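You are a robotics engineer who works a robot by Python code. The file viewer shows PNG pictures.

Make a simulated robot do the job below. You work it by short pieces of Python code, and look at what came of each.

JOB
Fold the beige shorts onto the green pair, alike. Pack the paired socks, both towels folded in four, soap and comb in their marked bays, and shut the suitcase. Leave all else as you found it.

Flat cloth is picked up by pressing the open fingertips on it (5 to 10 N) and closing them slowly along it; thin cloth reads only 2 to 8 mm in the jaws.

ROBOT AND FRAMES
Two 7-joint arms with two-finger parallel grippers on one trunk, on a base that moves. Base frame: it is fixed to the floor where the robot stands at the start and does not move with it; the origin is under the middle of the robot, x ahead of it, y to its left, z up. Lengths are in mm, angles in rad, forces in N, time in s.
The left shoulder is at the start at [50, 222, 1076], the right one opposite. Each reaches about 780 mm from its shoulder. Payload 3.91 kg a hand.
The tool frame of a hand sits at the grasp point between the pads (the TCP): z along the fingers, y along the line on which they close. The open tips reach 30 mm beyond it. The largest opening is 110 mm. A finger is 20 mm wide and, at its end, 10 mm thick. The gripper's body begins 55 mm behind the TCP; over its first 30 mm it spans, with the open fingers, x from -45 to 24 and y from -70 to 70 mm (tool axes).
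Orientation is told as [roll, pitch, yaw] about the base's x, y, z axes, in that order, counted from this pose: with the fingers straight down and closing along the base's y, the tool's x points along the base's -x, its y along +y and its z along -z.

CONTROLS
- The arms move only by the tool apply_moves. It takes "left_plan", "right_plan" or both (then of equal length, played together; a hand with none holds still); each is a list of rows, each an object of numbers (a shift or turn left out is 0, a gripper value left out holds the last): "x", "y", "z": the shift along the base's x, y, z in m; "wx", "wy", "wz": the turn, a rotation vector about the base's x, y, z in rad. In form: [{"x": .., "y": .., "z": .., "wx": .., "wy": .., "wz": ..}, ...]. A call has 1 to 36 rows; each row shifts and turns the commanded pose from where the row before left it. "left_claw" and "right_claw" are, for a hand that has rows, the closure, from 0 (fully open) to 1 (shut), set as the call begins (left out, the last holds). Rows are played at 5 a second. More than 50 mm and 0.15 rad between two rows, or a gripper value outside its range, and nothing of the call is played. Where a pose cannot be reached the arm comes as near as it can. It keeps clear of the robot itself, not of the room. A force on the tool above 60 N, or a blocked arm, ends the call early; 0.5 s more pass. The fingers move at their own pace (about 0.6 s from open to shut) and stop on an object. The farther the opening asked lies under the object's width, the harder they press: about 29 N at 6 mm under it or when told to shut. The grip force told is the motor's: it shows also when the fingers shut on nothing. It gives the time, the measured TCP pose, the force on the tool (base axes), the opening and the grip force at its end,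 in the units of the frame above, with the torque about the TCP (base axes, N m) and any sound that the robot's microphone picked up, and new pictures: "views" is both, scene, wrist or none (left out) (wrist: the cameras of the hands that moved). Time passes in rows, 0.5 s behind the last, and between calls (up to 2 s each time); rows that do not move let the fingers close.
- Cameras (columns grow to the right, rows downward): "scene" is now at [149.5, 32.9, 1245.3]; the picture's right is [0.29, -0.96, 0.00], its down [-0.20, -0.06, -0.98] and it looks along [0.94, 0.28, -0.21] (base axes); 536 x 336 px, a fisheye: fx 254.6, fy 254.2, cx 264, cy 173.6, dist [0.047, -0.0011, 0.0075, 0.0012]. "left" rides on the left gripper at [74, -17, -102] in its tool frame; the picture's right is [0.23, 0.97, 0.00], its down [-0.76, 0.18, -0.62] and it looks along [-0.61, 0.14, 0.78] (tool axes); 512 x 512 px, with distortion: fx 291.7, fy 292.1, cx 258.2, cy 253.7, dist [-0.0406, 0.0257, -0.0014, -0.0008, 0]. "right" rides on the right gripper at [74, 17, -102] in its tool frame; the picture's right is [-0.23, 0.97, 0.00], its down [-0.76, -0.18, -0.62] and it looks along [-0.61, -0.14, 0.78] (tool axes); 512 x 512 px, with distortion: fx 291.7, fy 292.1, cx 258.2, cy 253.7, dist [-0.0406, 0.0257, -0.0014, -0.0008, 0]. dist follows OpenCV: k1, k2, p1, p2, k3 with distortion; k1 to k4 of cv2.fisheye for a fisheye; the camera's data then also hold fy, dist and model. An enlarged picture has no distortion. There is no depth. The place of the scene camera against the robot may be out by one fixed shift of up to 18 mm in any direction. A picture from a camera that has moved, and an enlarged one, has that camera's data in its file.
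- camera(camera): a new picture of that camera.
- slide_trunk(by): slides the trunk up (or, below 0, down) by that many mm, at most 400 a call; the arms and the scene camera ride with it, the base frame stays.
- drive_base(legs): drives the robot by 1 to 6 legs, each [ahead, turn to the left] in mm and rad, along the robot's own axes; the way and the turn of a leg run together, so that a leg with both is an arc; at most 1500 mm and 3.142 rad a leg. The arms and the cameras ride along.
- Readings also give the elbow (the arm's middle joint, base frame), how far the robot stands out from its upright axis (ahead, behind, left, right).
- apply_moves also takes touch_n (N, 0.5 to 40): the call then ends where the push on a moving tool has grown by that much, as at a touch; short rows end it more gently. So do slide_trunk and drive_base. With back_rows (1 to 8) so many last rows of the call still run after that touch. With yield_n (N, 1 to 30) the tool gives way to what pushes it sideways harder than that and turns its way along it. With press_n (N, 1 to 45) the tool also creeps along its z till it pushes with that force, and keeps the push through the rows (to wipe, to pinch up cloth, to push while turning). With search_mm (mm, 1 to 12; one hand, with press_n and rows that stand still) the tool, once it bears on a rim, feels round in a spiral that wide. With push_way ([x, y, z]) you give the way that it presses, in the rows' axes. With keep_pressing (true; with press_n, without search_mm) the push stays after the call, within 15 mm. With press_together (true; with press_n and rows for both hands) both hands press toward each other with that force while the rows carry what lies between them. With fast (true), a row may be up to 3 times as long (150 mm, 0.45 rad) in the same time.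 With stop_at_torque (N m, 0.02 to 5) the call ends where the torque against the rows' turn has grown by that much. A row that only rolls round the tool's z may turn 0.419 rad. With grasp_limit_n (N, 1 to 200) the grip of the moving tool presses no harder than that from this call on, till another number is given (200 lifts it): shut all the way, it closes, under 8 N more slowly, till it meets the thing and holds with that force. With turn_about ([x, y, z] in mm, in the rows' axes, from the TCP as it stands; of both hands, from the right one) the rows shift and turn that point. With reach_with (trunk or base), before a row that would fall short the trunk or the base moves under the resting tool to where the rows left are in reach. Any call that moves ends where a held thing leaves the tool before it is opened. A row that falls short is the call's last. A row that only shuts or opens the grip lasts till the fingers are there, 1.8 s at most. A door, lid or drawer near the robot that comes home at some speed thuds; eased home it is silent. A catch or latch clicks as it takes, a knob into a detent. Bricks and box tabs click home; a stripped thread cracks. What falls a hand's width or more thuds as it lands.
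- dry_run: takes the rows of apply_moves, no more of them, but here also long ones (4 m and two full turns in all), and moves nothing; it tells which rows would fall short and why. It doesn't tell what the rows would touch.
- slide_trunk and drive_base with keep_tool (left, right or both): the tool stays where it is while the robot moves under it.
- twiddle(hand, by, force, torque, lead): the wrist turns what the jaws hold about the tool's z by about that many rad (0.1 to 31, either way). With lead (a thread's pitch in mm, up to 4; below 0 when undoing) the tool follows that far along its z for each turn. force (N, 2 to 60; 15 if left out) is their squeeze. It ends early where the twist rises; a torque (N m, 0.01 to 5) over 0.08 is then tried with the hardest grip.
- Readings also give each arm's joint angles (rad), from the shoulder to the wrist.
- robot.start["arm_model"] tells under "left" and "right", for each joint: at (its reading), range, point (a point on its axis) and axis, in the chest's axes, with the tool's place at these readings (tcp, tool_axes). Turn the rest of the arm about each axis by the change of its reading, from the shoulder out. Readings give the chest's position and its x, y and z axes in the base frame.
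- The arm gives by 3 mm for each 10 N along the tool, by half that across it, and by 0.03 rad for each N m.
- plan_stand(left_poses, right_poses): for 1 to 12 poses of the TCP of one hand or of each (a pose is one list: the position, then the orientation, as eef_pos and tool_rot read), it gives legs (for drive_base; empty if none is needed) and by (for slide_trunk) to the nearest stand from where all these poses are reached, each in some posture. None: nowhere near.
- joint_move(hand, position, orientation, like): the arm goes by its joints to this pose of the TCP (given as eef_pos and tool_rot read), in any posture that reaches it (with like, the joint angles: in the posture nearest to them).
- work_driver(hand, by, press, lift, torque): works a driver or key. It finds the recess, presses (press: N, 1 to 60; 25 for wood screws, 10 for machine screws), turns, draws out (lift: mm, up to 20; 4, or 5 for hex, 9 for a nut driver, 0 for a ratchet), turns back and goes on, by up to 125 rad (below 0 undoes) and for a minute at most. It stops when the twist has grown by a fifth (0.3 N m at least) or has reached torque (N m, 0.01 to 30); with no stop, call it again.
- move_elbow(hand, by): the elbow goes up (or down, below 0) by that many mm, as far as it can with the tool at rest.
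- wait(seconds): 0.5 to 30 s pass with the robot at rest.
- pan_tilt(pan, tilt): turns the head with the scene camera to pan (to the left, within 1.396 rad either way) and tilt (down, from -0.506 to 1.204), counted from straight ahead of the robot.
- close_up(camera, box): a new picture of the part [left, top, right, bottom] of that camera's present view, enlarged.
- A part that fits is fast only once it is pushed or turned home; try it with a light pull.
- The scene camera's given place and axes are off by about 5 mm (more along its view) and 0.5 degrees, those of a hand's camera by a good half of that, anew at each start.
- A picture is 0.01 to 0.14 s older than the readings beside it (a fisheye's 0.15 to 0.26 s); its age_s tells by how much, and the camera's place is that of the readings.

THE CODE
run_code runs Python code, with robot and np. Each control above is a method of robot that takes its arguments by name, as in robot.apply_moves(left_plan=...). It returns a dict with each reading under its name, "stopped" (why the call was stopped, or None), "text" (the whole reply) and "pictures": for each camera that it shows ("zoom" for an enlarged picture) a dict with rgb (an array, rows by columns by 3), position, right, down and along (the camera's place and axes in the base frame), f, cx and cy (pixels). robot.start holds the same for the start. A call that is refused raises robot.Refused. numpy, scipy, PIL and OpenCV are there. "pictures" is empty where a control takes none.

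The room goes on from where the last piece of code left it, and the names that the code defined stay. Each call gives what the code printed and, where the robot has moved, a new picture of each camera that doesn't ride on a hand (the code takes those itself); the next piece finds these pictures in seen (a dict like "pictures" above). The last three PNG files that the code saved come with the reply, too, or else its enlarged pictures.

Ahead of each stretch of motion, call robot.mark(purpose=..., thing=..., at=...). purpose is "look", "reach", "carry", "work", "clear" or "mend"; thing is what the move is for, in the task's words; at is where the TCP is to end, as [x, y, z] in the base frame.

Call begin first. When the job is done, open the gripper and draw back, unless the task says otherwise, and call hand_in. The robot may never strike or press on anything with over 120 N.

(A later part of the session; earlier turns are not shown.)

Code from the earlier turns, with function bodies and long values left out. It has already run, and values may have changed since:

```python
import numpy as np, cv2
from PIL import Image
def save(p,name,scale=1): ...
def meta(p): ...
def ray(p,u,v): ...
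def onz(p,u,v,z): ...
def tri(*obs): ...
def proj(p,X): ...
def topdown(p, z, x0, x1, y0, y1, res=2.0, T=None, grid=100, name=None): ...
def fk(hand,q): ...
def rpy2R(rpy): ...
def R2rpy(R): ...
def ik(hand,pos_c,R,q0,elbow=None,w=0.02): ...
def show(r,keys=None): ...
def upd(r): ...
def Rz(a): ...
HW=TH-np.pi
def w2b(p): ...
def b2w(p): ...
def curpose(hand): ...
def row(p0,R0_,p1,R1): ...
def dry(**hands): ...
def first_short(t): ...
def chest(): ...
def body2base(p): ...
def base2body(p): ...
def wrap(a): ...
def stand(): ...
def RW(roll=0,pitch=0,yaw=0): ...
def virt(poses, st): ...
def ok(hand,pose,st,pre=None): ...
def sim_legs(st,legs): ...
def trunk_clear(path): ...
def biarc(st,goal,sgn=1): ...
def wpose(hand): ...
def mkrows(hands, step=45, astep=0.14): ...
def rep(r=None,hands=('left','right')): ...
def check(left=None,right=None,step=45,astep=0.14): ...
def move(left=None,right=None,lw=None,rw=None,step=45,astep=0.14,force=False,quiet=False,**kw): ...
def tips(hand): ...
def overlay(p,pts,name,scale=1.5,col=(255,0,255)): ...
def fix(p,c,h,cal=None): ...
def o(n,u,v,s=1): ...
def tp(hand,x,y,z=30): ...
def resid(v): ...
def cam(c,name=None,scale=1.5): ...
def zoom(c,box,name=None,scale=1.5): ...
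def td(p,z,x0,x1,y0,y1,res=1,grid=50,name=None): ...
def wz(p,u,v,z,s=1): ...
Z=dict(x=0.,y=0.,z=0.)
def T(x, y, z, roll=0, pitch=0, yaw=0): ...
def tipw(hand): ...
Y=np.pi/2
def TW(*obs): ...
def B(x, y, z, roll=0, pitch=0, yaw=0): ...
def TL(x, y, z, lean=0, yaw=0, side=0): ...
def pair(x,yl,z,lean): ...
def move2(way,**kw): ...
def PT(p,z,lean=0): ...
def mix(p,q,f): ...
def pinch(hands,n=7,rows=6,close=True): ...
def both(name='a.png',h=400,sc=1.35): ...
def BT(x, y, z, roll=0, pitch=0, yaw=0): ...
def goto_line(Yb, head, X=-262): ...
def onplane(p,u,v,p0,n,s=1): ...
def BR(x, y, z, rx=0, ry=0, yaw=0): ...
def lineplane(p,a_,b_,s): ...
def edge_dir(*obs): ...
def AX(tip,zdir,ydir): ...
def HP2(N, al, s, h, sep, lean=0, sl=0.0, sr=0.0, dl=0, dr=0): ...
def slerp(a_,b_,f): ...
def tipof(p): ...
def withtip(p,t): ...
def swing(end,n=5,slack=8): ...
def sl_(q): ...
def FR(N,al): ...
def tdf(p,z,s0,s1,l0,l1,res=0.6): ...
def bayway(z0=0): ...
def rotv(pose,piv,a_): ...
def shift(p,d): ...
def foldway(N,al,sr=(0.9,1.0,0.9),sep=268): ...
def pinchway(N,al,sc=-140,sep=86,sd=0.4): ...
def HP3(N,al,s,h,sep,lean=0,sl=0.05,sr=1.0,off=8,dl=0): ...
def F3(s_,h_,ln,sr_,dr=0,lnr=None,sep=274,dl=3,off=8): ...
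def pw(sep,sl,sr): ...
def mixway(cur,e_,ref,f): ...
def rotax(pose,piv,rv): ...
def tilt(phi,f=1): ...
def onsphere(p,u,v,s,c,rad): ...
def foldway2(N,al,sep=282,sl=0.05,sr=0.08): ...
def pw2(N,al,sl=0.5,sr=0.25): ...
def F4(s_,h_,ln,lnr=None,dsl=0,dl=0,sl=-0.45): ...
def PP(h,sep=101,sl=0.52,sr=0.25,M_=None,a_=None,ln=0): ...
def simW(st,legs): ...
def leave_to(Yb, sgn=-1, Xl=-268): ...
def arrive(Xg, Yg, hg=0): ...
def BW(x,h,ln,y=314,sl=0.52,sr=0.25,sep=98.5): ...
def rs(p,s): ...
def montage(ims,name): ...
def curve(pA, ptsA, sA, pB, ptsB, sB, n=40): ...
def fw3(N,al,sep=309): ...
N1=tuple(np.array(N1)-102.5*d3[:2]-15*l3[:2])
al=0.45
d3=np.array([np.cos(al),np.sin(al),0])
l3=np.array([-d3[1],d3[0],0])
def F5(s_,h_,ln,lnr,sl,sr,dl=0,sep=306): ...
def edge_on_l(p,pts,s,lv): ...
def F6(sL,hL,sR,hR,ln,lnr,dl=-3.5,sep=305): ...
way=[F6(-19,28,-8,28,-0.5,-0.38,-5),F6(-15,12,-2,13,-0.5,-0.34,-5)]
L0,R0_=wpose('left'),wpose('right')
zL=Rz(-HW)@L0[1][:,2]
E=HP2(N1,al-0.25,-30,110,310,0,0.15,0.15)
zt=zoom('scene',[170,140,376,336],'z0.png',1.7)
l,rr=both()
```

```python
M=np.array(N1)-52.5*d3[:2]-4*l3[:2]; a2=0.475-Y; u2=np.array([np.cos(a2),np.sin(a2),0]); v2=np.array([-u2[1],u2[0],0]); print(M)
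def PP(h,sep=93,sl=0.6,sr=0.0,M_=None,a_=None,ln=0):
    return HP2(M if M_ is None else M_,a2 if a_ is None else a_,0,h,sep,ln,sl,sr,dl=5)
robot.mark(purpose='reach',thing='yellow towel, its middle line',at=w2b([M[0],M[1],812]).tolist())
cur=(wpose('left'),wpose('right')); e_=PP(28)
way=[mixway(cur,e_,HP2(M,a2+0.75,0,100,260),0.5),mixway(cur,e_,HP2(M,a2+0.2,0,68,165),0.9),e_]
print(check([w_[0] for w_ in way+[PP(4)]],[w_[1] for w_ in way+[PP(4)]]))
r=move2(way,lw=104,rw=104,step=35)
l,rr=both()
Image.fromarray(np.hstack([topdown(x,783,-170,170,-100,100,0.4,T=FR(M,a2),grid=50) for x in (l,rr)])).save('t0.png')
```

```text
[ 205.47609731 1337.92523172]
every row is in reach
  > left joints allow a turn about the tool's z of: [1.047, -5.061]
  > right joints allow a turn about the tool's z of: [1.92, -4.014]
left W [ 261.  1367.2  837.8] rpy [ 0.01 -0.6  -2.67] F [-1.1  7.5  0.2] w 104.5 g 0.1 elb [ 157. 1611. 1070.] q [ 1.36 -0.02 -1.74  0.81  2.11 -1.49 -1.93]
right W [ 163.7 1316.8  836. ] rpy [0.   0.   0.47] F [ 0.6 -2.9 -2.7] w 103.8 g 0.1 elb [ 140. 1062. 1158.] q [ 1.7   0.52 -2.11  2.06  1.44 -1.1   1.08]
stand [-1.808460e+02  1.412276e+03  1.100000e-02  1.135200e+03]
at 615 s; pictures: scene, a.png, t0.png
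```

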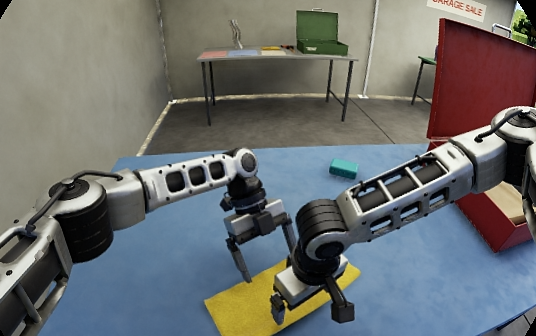

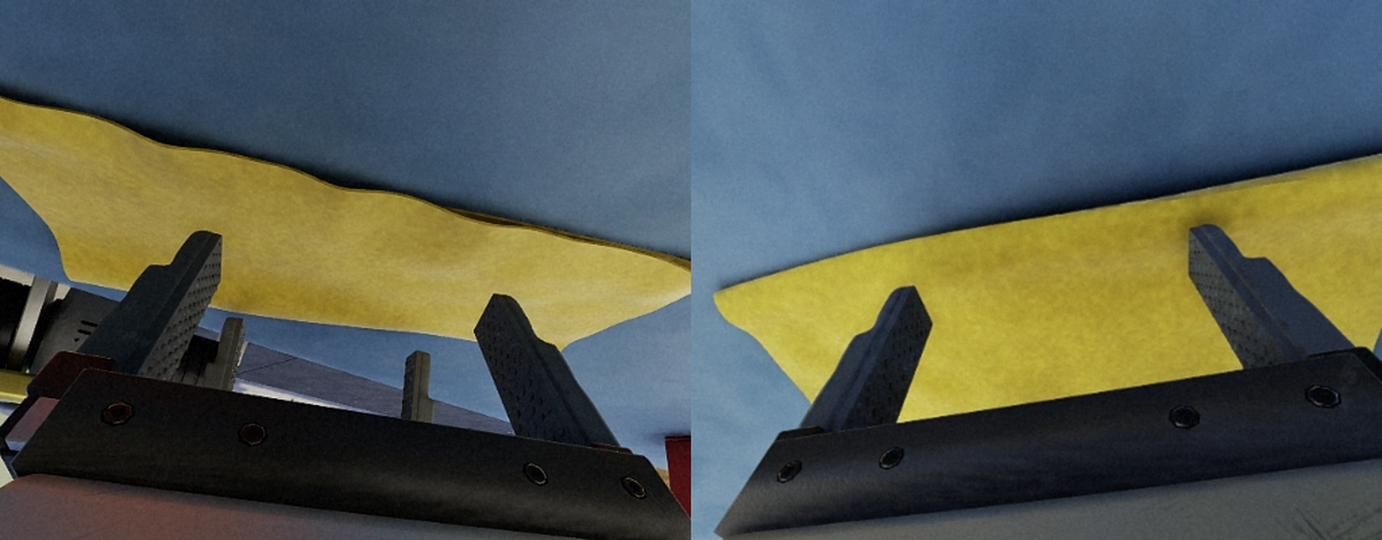

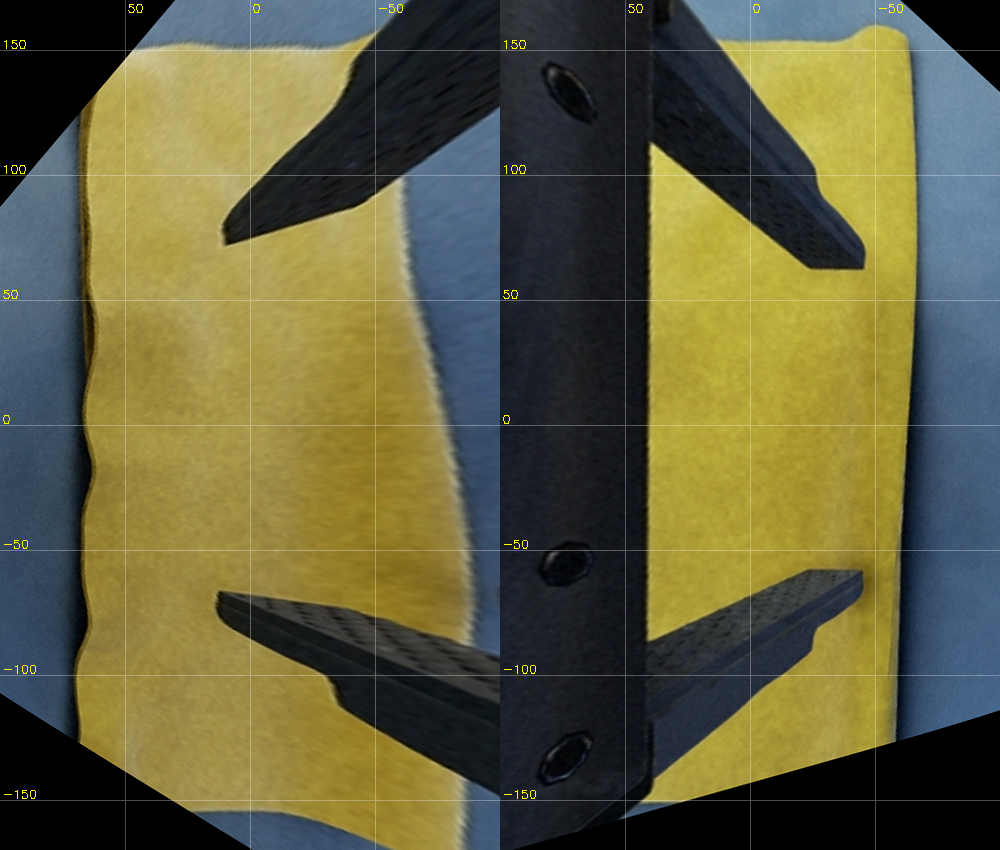

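```python
M=M+1.5*v2[:2]
r=move2([PP(12,90)],step=20,quiet=True)
pinch(['left','right'],n=7,rows=4,close=False)
r=upd(robot.apply_moves(left_plan=[Z]*8,right_plan=[Z]*8,left_claw=1,right_claw=1,press_n=7,push_way=[0,0,-1],grasp_limit_n=40)); rep(r)
l,rr=both()
zl=zoom('left',[150,90,390,330],'zl.png',1.5); zr=zoom('right',[130,90,370,330],'zr.png',1.5)
```

```text
pressed {'left': ([247.2, 1359.6, 8.8], -0.1, 7.2), 'right': ([167.6, 1318.3, 2.9], -1.7, 6.9)}
  > left joints allow a turn about the tool's z of: [1.047, -5.061]
  > right joints allow a turn about the tool's z of: [1.92, -4.014]
left W [ 261.8 1366.9  812.6] rpy [ 0.   -0.6  -2.67] F [0.5 9.1 7.1] w 6.2 g 9.1 elb [ 151. 1599. 1054.] q [ 1.3  -0.06 -1.73  0.71  2.07 -1.49 -1.98]
right W [ 167.7 1319.5  812. ] rpy [ 0.   -0.01  0.48] F [1.  1.4 7.1] w 4.7 g 18.3 elb [ 143. 1066. 1141.] q [ 1.63  0.5  -2.12  2.01  1.38 -1.07  1.08]
stand [-1.817670e+02  1.412768e+03  1.100000e-02  1.135200e+03]
at 624 s; pictures: scene, a.png, zl.png, zr.png
```

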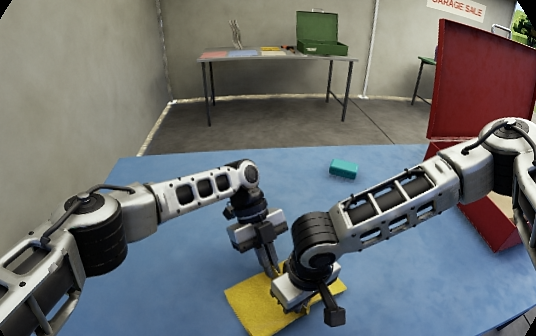

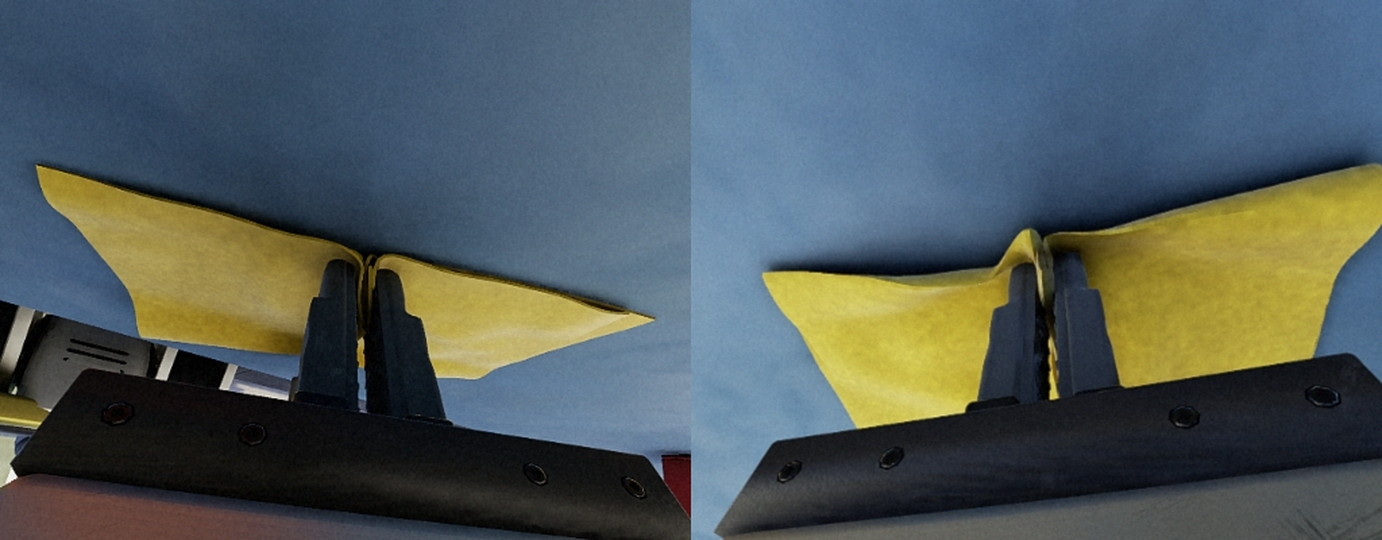

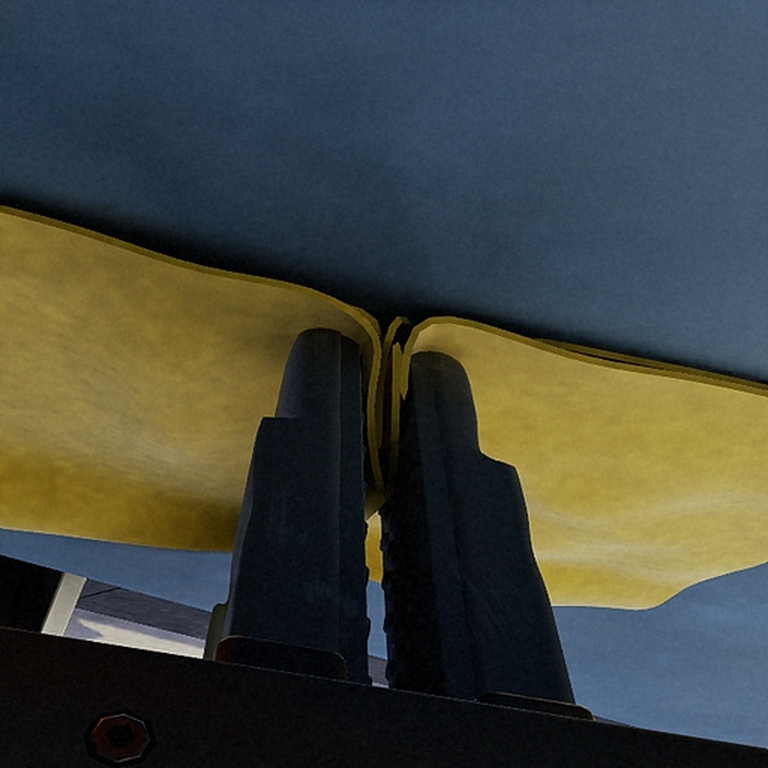

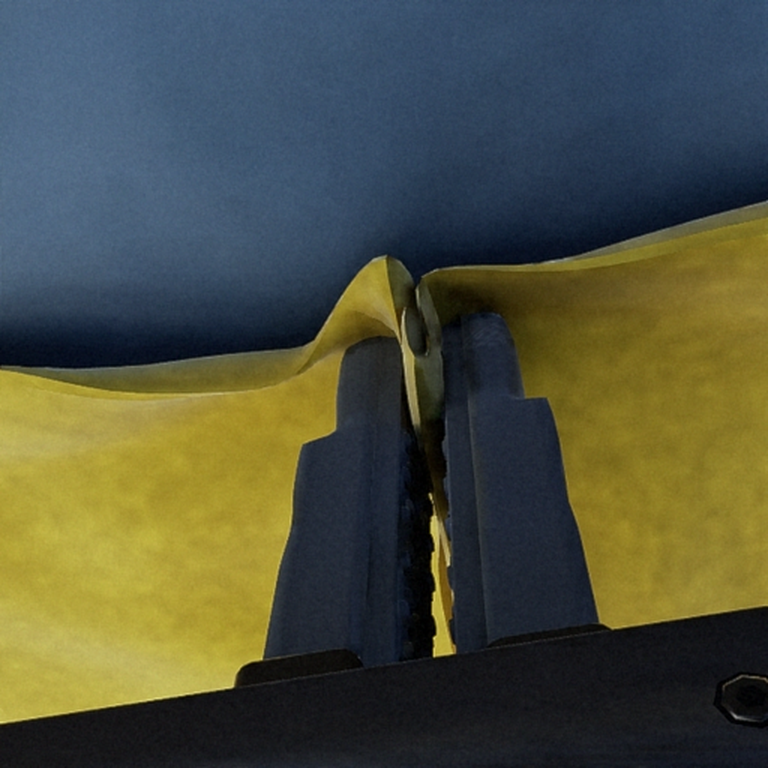

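```python
zl=zoom('left',[232,172,318,258],'zl.png',1.8)
def bright(p,g=0.55,s=1.8,name='zl.png'):
    im=Image.fromarray((255*(p['rgb']/255.)**g).astype(np.uint8)); im.resize((int(im.width*s),int(im.height*s)),Image.LANCZOS).save(name)
bright(zl)
zr=zoom('right',[215,160,305,250]); bright(zr,name='zr.png')
Image.fromarray(np.hstack([topdown(x,783,-140,140,-100,100,0.4,T=FR(M,a2),grid=50) for x in (l,rr)])).save('t0.png')
```

```text
at 624 s; pictures: zl.png, zr.png, t0.png
```

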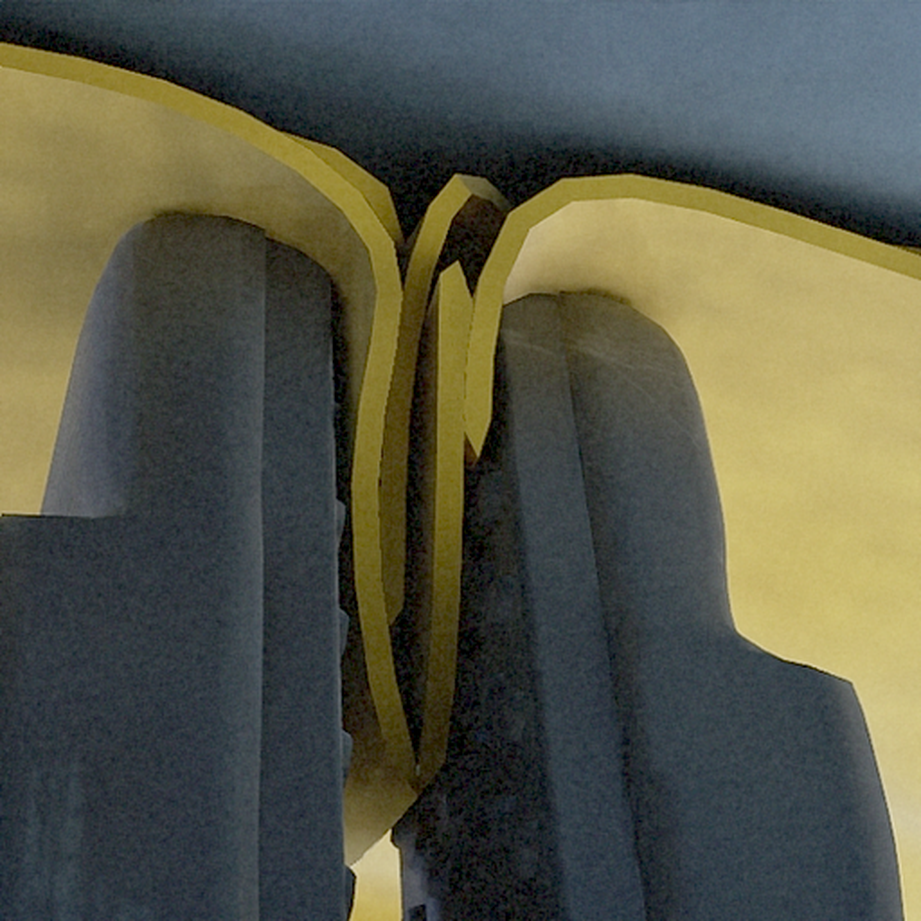

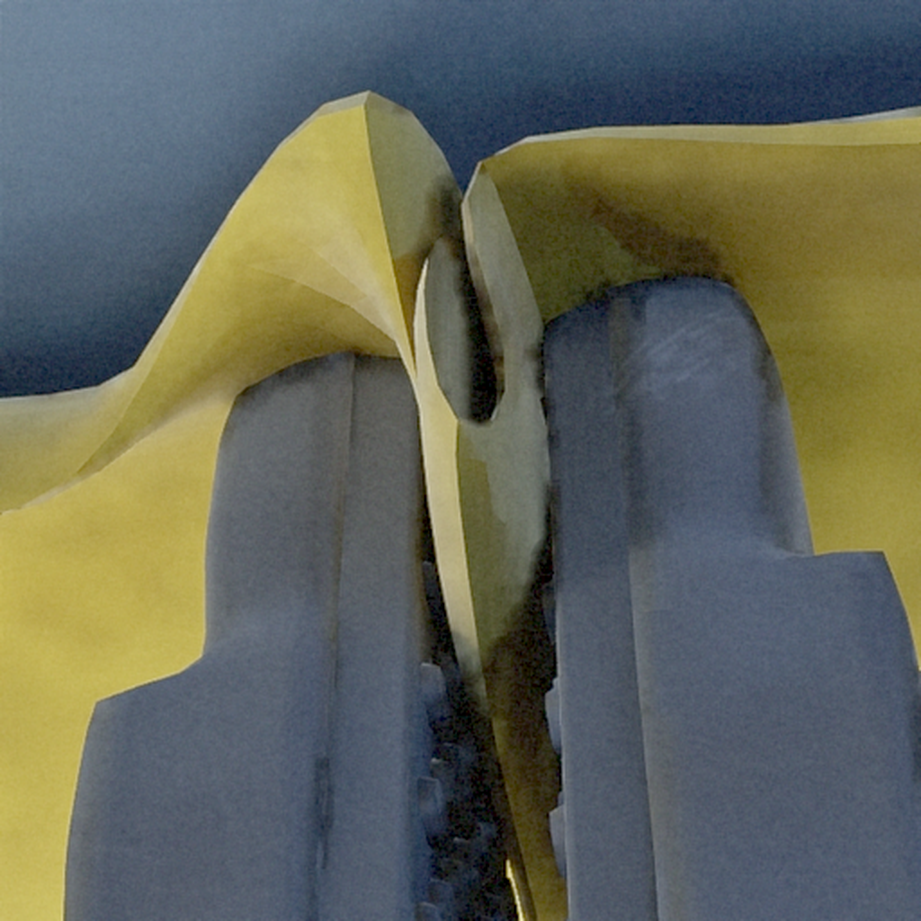

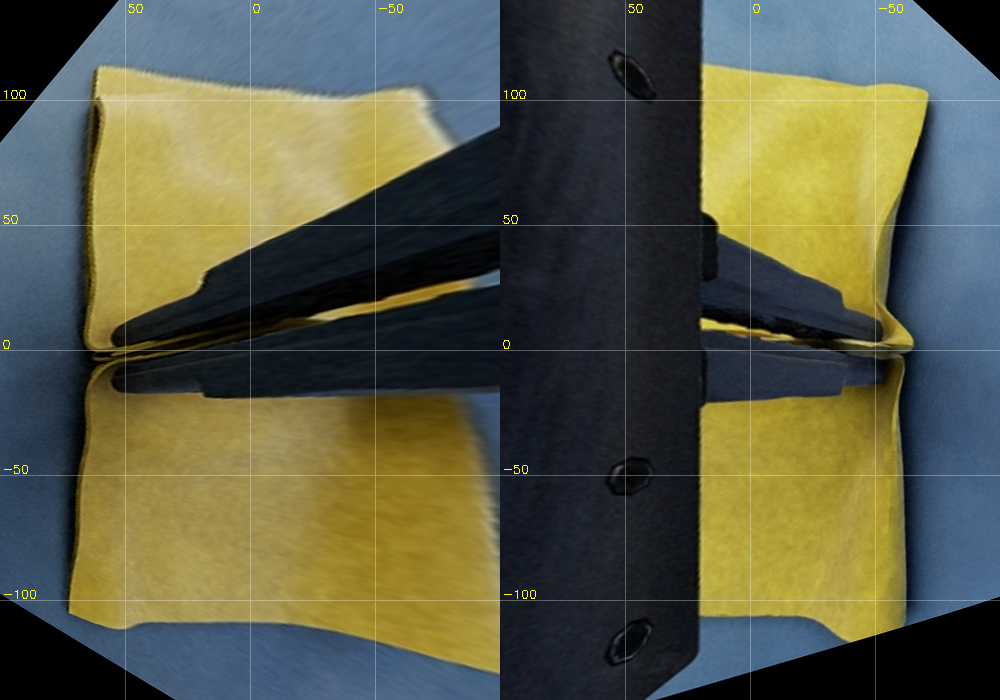

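```python
robot.mark(purpose='carry',thing='yellow towel, folded in four, to the TOWELS bay',at=w2b([470,220,840]).tolist())
way=[PP(60,90),PP(125,90),PP(190,90,M_=(222,1370),a_=-0.6,ln=0.05),PP(255,90,M_=(245,1400),a_=0,ln=0.15)]
r=move2(way,step=22,astep=0.1)
l,rr=both()
zk=zoom('scene',[195,100,355,260],'z.png',1.7)
```

```text
> left joints allow a turn about the tool's z of: [2.618, -4.014]
  > right joints allow a turn about the tool's z of: [3.665, -2.793]
left W [ 241.6 1461.  1060.6] rpy [ 0.17 -0.59 -1.67] F [ 1.7  2.7 -0.2] w 6.2 g 8.4 elb [  87. 1824. 1203.] q [ 1.88  0.74 -1.67  1.92  1.97 -1.   -0.5 ]
right W [ 240.7 1353.9 1058.9] rpy [-0.15  0.01  1.56] F [ 0.5  2.9 -3. ] w 4.7 g 18.0 elb [ 125. 1080. 1247.] q [ 2.    0.45 -1.7   1.8   1.81 -1.52 -0.23]
stand [-1.805720e+02  1.412119e+03  1.100000e-02  1.134300e+03]
at 628 s; pictures: scene, a.png, z.png
```

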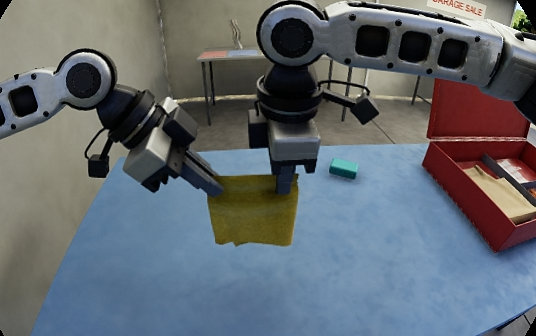

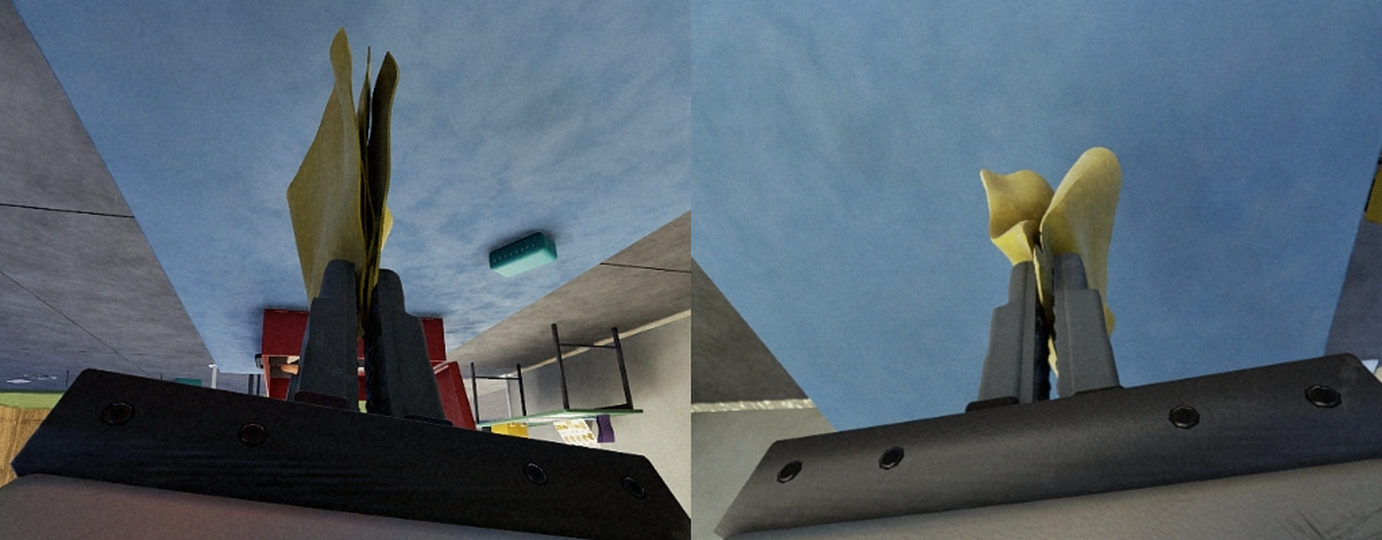

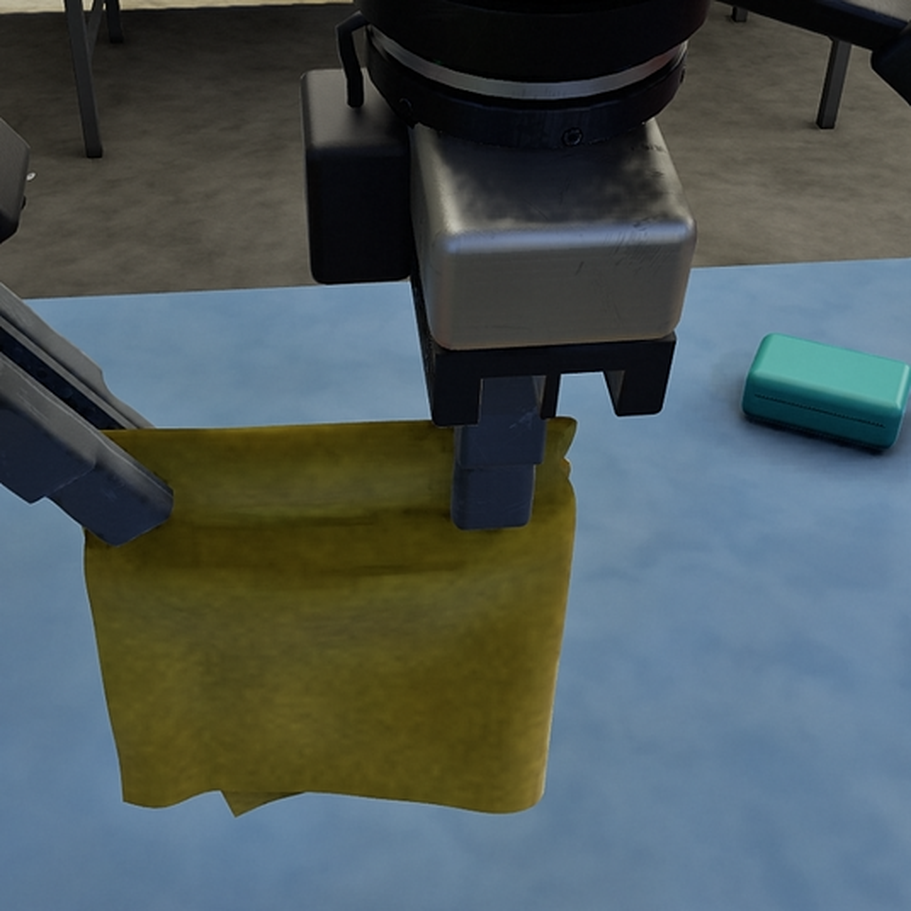

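```python
zl=zoom('left',[190,10,340,260]); bright(zl,0.6,1.8,'zl.png')
zl2=zoom('left',[232,172,318,258]); bright(zl2,0.5,1.6,'zl2.png')
```

```text
at 629 s; pictures: zl.png, zl2.png
```

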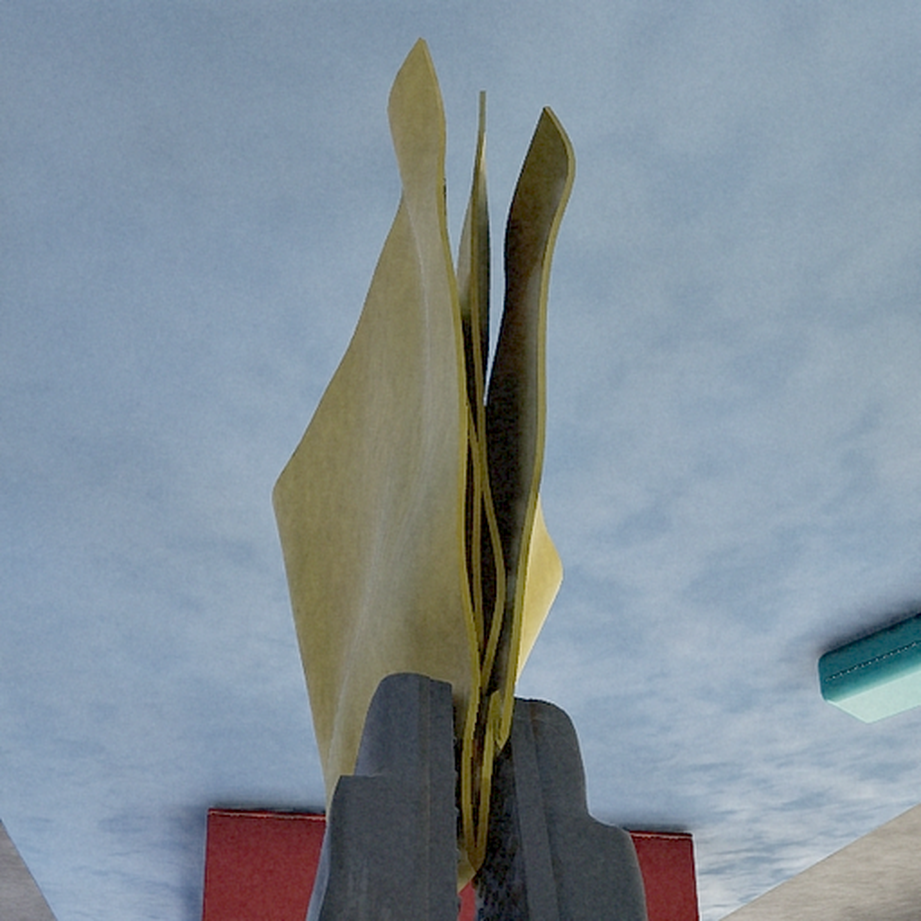

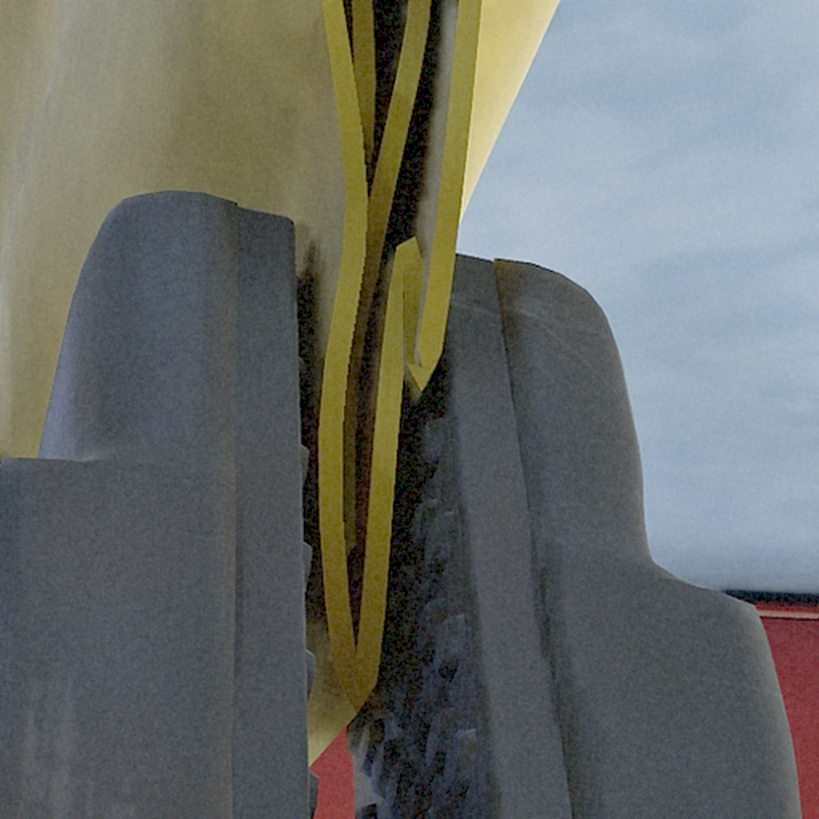

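```python
def BW(x,h,ln,y=172,sl=0.6,sr=0.0,sep=90): return HP2((0,y),0,x,h,sep,ln,sl,sr,dl=5)
full=[BW(390,240,0.42),BW(495,170,0.7),BW(522,128,0.75),BW(574,127,0.77),BW(571,114,0.77),BW(535,105,0.77),BW(503,87,0.75),BW(480,59,0.6),BW(468,33,0.38),BW(440,90,0.38)]
for st in [(-180,340,0,1135),(-180,300,0,1135)]:
    print(st,dry(left=virt([x[0] for x in full],st),right=virt([x[1] for x in full],st))[:300])
print([l_ for l_ in r['text'].split('\n') if 'stands out' in l_])
```

```text
(-180, 340, 0, 1135) left hand would fall short: row 4, 5, 6, 9 (row 4: the arm is stretched; short by 43.0 mm and 0.017 rad; another posture of the arm reaches the last pose; with reach_with the robot looks for a place from which the rows are in reach)
(-180, 300, 0, 1135) left hand would fall short: row 4, 5 (row 4: the arm is stretched; short by 28.0 mm and 0.017 rad; another posture of the arm reaches the last pose; with reach_with the robot looks for a place from which the rows are in reach)
['stands out: [470.0, 290.0, 470.0, 390.0]']
at 629 s; pictures: scene
```

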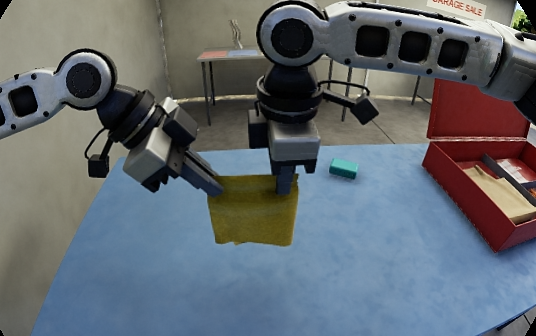

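```python
print([l_ for l_ in robot.start['text'].split('\n') if 'stands out' in l_] if 'text' in robot.start else robot.start.keys())
def BW(x,h,ln,y=174,a=0,sl=0.6,sr=0.0,sep=90): return HP2((x,y),a,0,h,sep,ln,sl,sr,dl=5)
full=[BW(390,240,0.42),BW(495,170,0.75),BW(522,128,0.85,a=0.05),BW(570,127,0.9,a=0.1),BW(568,114,0.9,a=0.1),BW(533,105,0.85,a=0.07),BW(503,87,0.78,a=0.04),BW(480,59,0.62),BW(468,33,0.42),BW(440,90,0.42)]
for st in [(-170,335,0,1060),(-170,310,0,1060),(-170,290,0,1100)]:
    print(st,dry(left=virt([x[0] for x in full],st),right=virt([x[1] for x in full],st))[:250])
```

```text
['stands out: [350.0, 290.0, 520.0, 310.0]']
(-170, 335, 0, 1060) every row is in reach
(-170, 310, 0, 1060) every row is in reach
(-170, 290, 0, 1100) every row is in reach
at 629 s; pictures: scene
```

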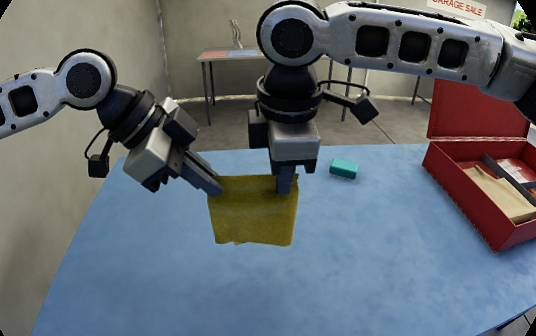

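```python
r=leave_to(368); print(stand(),r['stopped'])
if not r['stopped']:
    r=upd(robot.drive_base(legs=arrive(-171,340))); rep(r)
l,rr=both()
zt=zoom('scene',[150,70,400,320],'z0.png',1.7)
```

```text
[[-94.99832310164398, -0.7], [0, -0.8817963267948966], [1075.071, 0]] (array([-268.35 ,  368.   ,   -1.571]), -26)
[-297.086  371.89    -1.611 1134.4  ] None
[[0, 1.1155450876642599], [131.39616140075685, 0.4954549123357399]] (array([-170.997,  339.999,    0.   ]), -21)
left W [ 250.5  390.9 1059.4] rpy [ 0.18 -0.59 -1.67] F [ 2.2  3.1 -1.1] w 5.3 g 28.8 elb [  95.  755. 1202.] q [ 1.88  0.75 -1.67  1.93  1.95 -0.99 -0.49]
right W [ 248.3  284.  1058.2] rpy [-0.15  0.01  1.57] F [ 1.3  2.6 -1.2] w 4.3 g 17.9 elb [ 133.    9. 1246.] q [ 2.    0.46 -1.7   1.81  1.8  -1.52 -0.23]
stand [-1.72178e+02  3.42267e+02  1.10000e-02  1.13430e+03]
at 644 s; pictures: scene, a.png, z0.png
```

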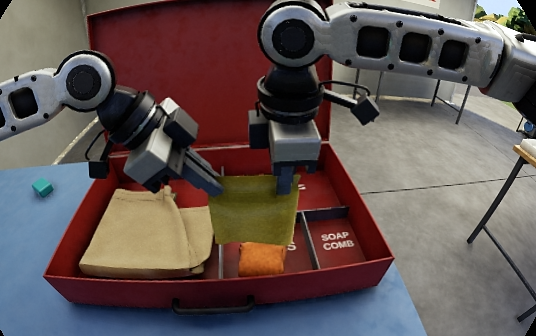

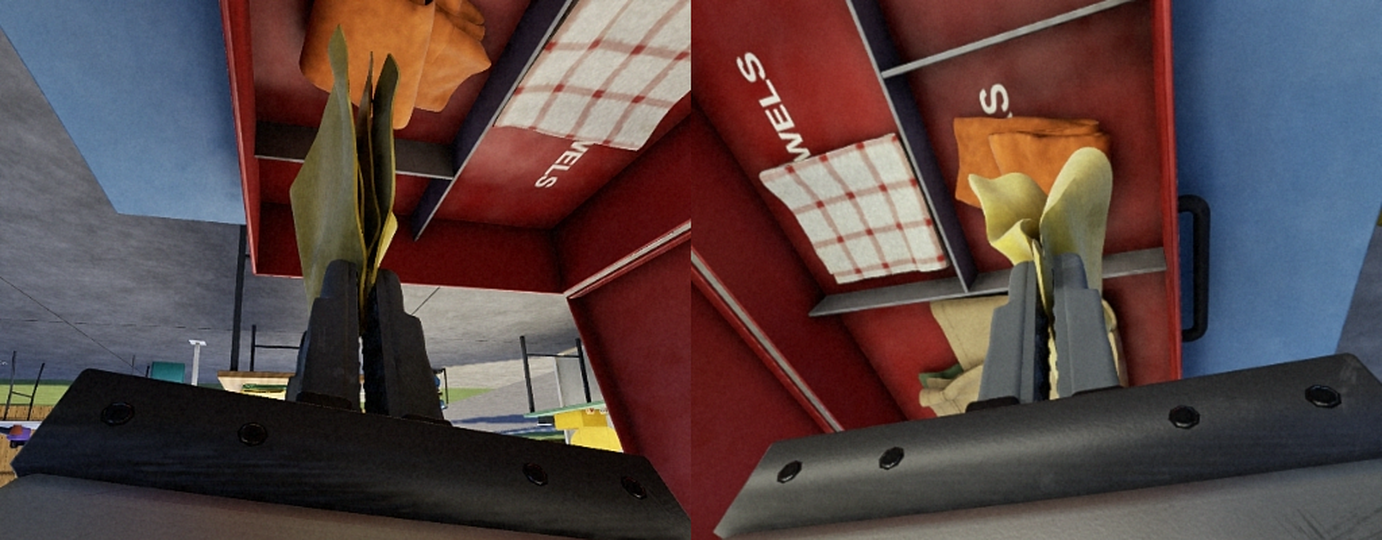

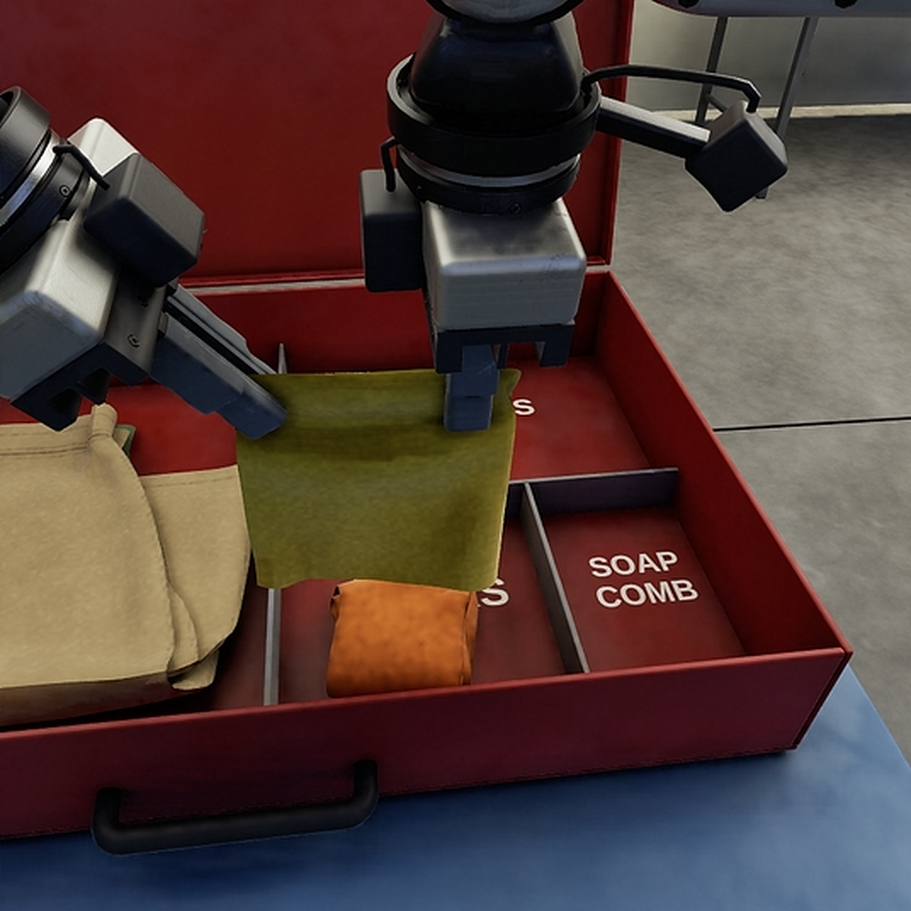

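```python
r=move2([BW(370,255,0.42,y=240),BW(480,250,0.75,y=176)],step=30,astep=0.11,quiet=True)
r=upd(robot.slide_trunk(by=-74))
r=move2([BW(535,130,0.87,y=176,a=0.05)],step=22)
l,rr=both(h=420)
zt=zoom('scene',[220,80,400,260],'z0.png',1.6)
print(check([x[0] for x in full[3:]],[x[1] for x in full[3:]],20))
```

```text
> left joints allow a turn about the tool's z of: [2.094, -3.84]
  > right joints allow a turn about the tool's z of: [4.887, -2.618]
left W [512.7 236.4 928.5] rpy [ 0.97 -0.37 -2.  ] F [2.  3.5 3.4] w 5.0 g 28.9 elb [ 171.  526. 1060.] q [ 1.58 -0.08 -1.76  0.74  1.49 -0.46 -0.87]
right W [514.1 130.2 927.4] rpy [-0.87  0.    1.62] F [ 0.   1.7 -2.5] w 4.3 g 18.3 elb [ 132.  -37. 1090.] q [ 1.71  0.63 -1.84  1.31  1.05 -0.78 -0.62]
stand [-1.72120e+02  3.42051e+02  1.10000e-02  1.06060e+03]
every row is in reach
at 651 s; pictures: scene, a.png, z0.png
```

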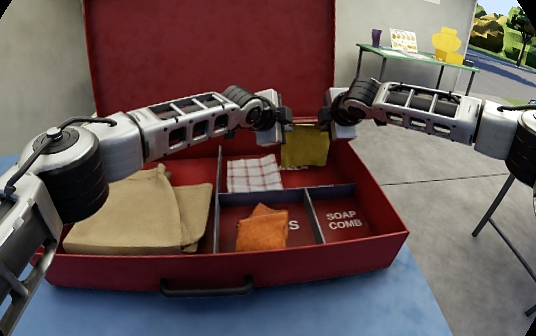

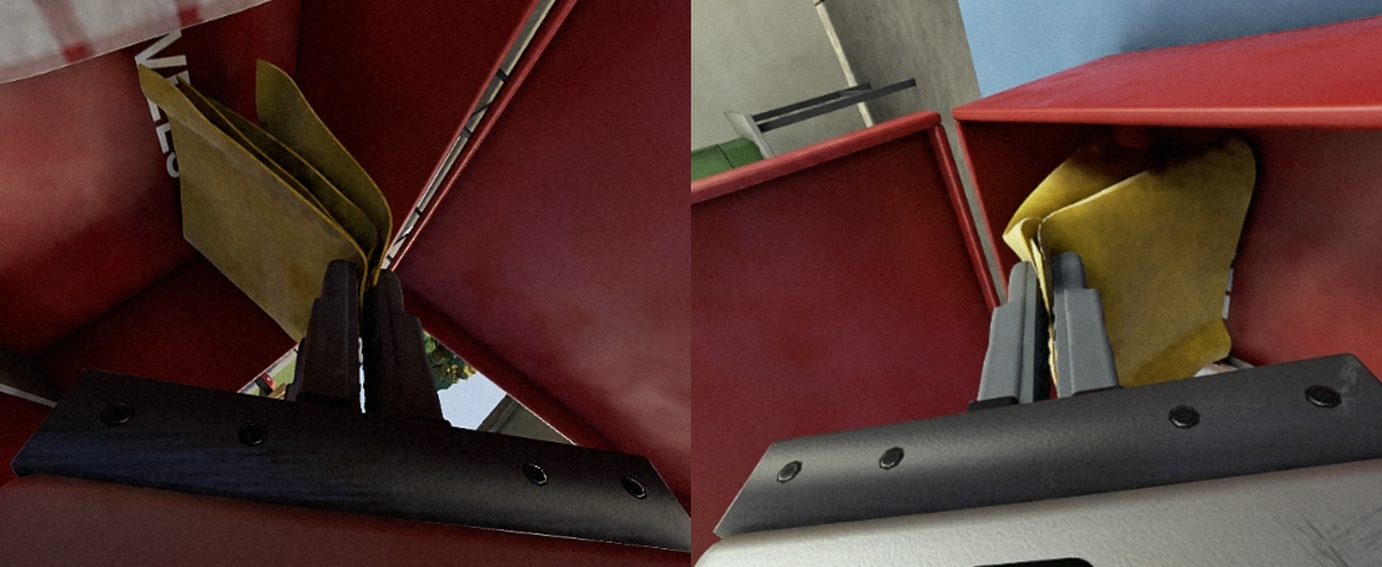

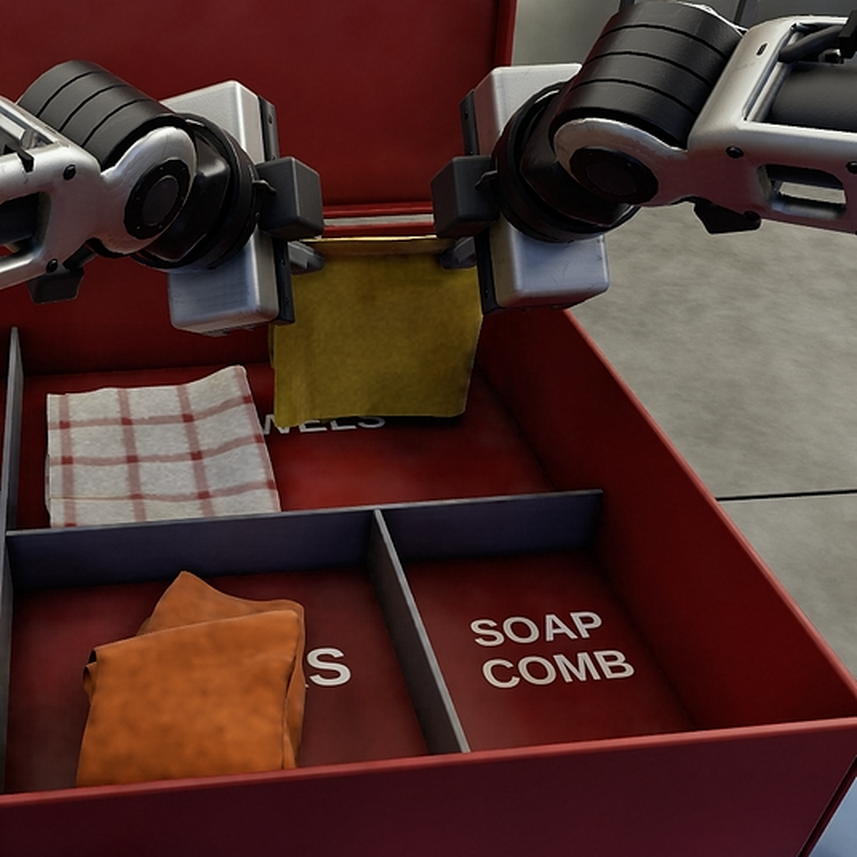

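```python
print('near left',TW((l,139,66,1.35),(zt,280,430,1.6)),TW((l,139,66,1.35),(rr,1229-691,358,1.35)))
print('near right',TW((rr,1250-691,150,1.35),(zt,460,415,1.6)),TW((rr,1252-691,152,1.35),(l,184,236,1.35)))
print('far left',wz(l,258,60,812,1.35))
print('wall top inner',wz(rr,1000-691,120,889.5,1.35),wz(rr,1350-691,126,889.5,1.35),'cam',np.round(b2w(np.array(rr['position'])),1))
print(tipw('left'),tipw('right'))
```

```text
near left (array([521.8, 230.9, 793.1]), [0.7, 0.7]) (array([515.4, 241.2, 803.6]), [1.3, 1.3])
near right (array([517.7, 116.9, 802.3]), [1.8, 1.8]) (array([519.9, 121.4, 795.3]), [1.6, 1.6])
far left [562.9 233.1 812. ]
wall top inner [574.6  83.5 889.5] [459.   81.5 889.5] cam [431.9  53.7 982.5]
[532.6 220.6 133.6] [537.  131.3 129.1]
at 651 s; pictures: none, as the robot has not moved
```

```python
way=[BW(578,129,0.92,176,0.1),BW(576,118,0.92,176,0.1),BW(535,112,0.87,176,0.07),BW(500,93,0.8,176,0.04)]
r=move2(way,step=[20,8,14,14])
l,rr=both(h=420)
zt=zoom('scene',[220,90,400,270],'z0.png',1.6)
```

```text
Traceback (most recent call last):
  File "code216", line 2, in <module>
    r=move2(way,step=[20,8,14,14])
  File "code51", line 4, in move2
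    def move2(way,**kw): return move([a_ for a_,b_ in way],[b_ for a_,b_ in way],**kw)
                                ~~~~^^^^^^^^^^^^^^^^^^^^^^^^^^^^^^^^^^^^^^^^^^^^^^^^^^
  File "code25", line 39, in move
    raise RuntimeError('NOT MOVED: '+t)
RuntimeError: NOT MOVED: left hand would fall short: row 3 (row 3: the arm is stretched; short by 6.0 mm and 0.017 rad; another posture of the arm reaches the last pose; with reach_with the robot looks for a place from which the rows are in reach)
at 652 s; pictures: scene
```

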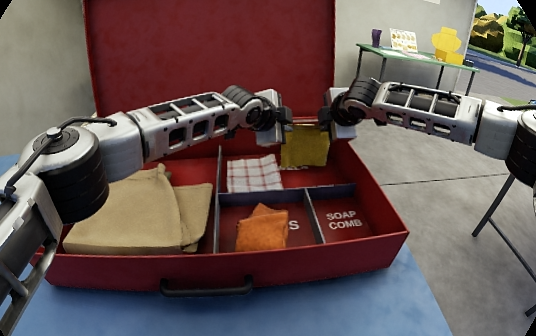

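```python
way=[BW(575,129,0.97,176,0.13),BW(573,118,0.97,176,0.13),BW(533,112,0.88,176,0.08),BW(499,93,0.8,176,0.04)]
r=move2(way,step=[20,8,14,14])
l,rr=both(h=420)
zt=zoom('scene',[220,90,400,270],'z0.png',1.6)
```

```text
> left joints allow a turn about the tool's z of: [2.269, -4.363]
  > right joints allow a turn about the tool's z of: [4.887, -2.793]
left W [478.7 237.1 894.8] rpy [ 0.89 -0.41 -1.98] F [1.4 2.6 2.4] w 5.0 g 29.2 elb [ 173.  550. 1062.] q [ 1.59  0.   -1.85  0.95  1.37 -0.44 -0.6 ]
right W [479.3 129.9 893.2] rpy [-0.8  -0.    1.61] F [ 3.4  2.6 -1.8] w 4.3 g 17.4 elb [ 123.  -53. 1083.] q [ 1.69  0.7  -1.87  1.46  1.   -0.82 -0.53]
stand [-1.72022e+02  3.42032e+02  1.10000e-02  1.06090e+03]
at 655 s; pictures: scene, a.png, z0.png
```

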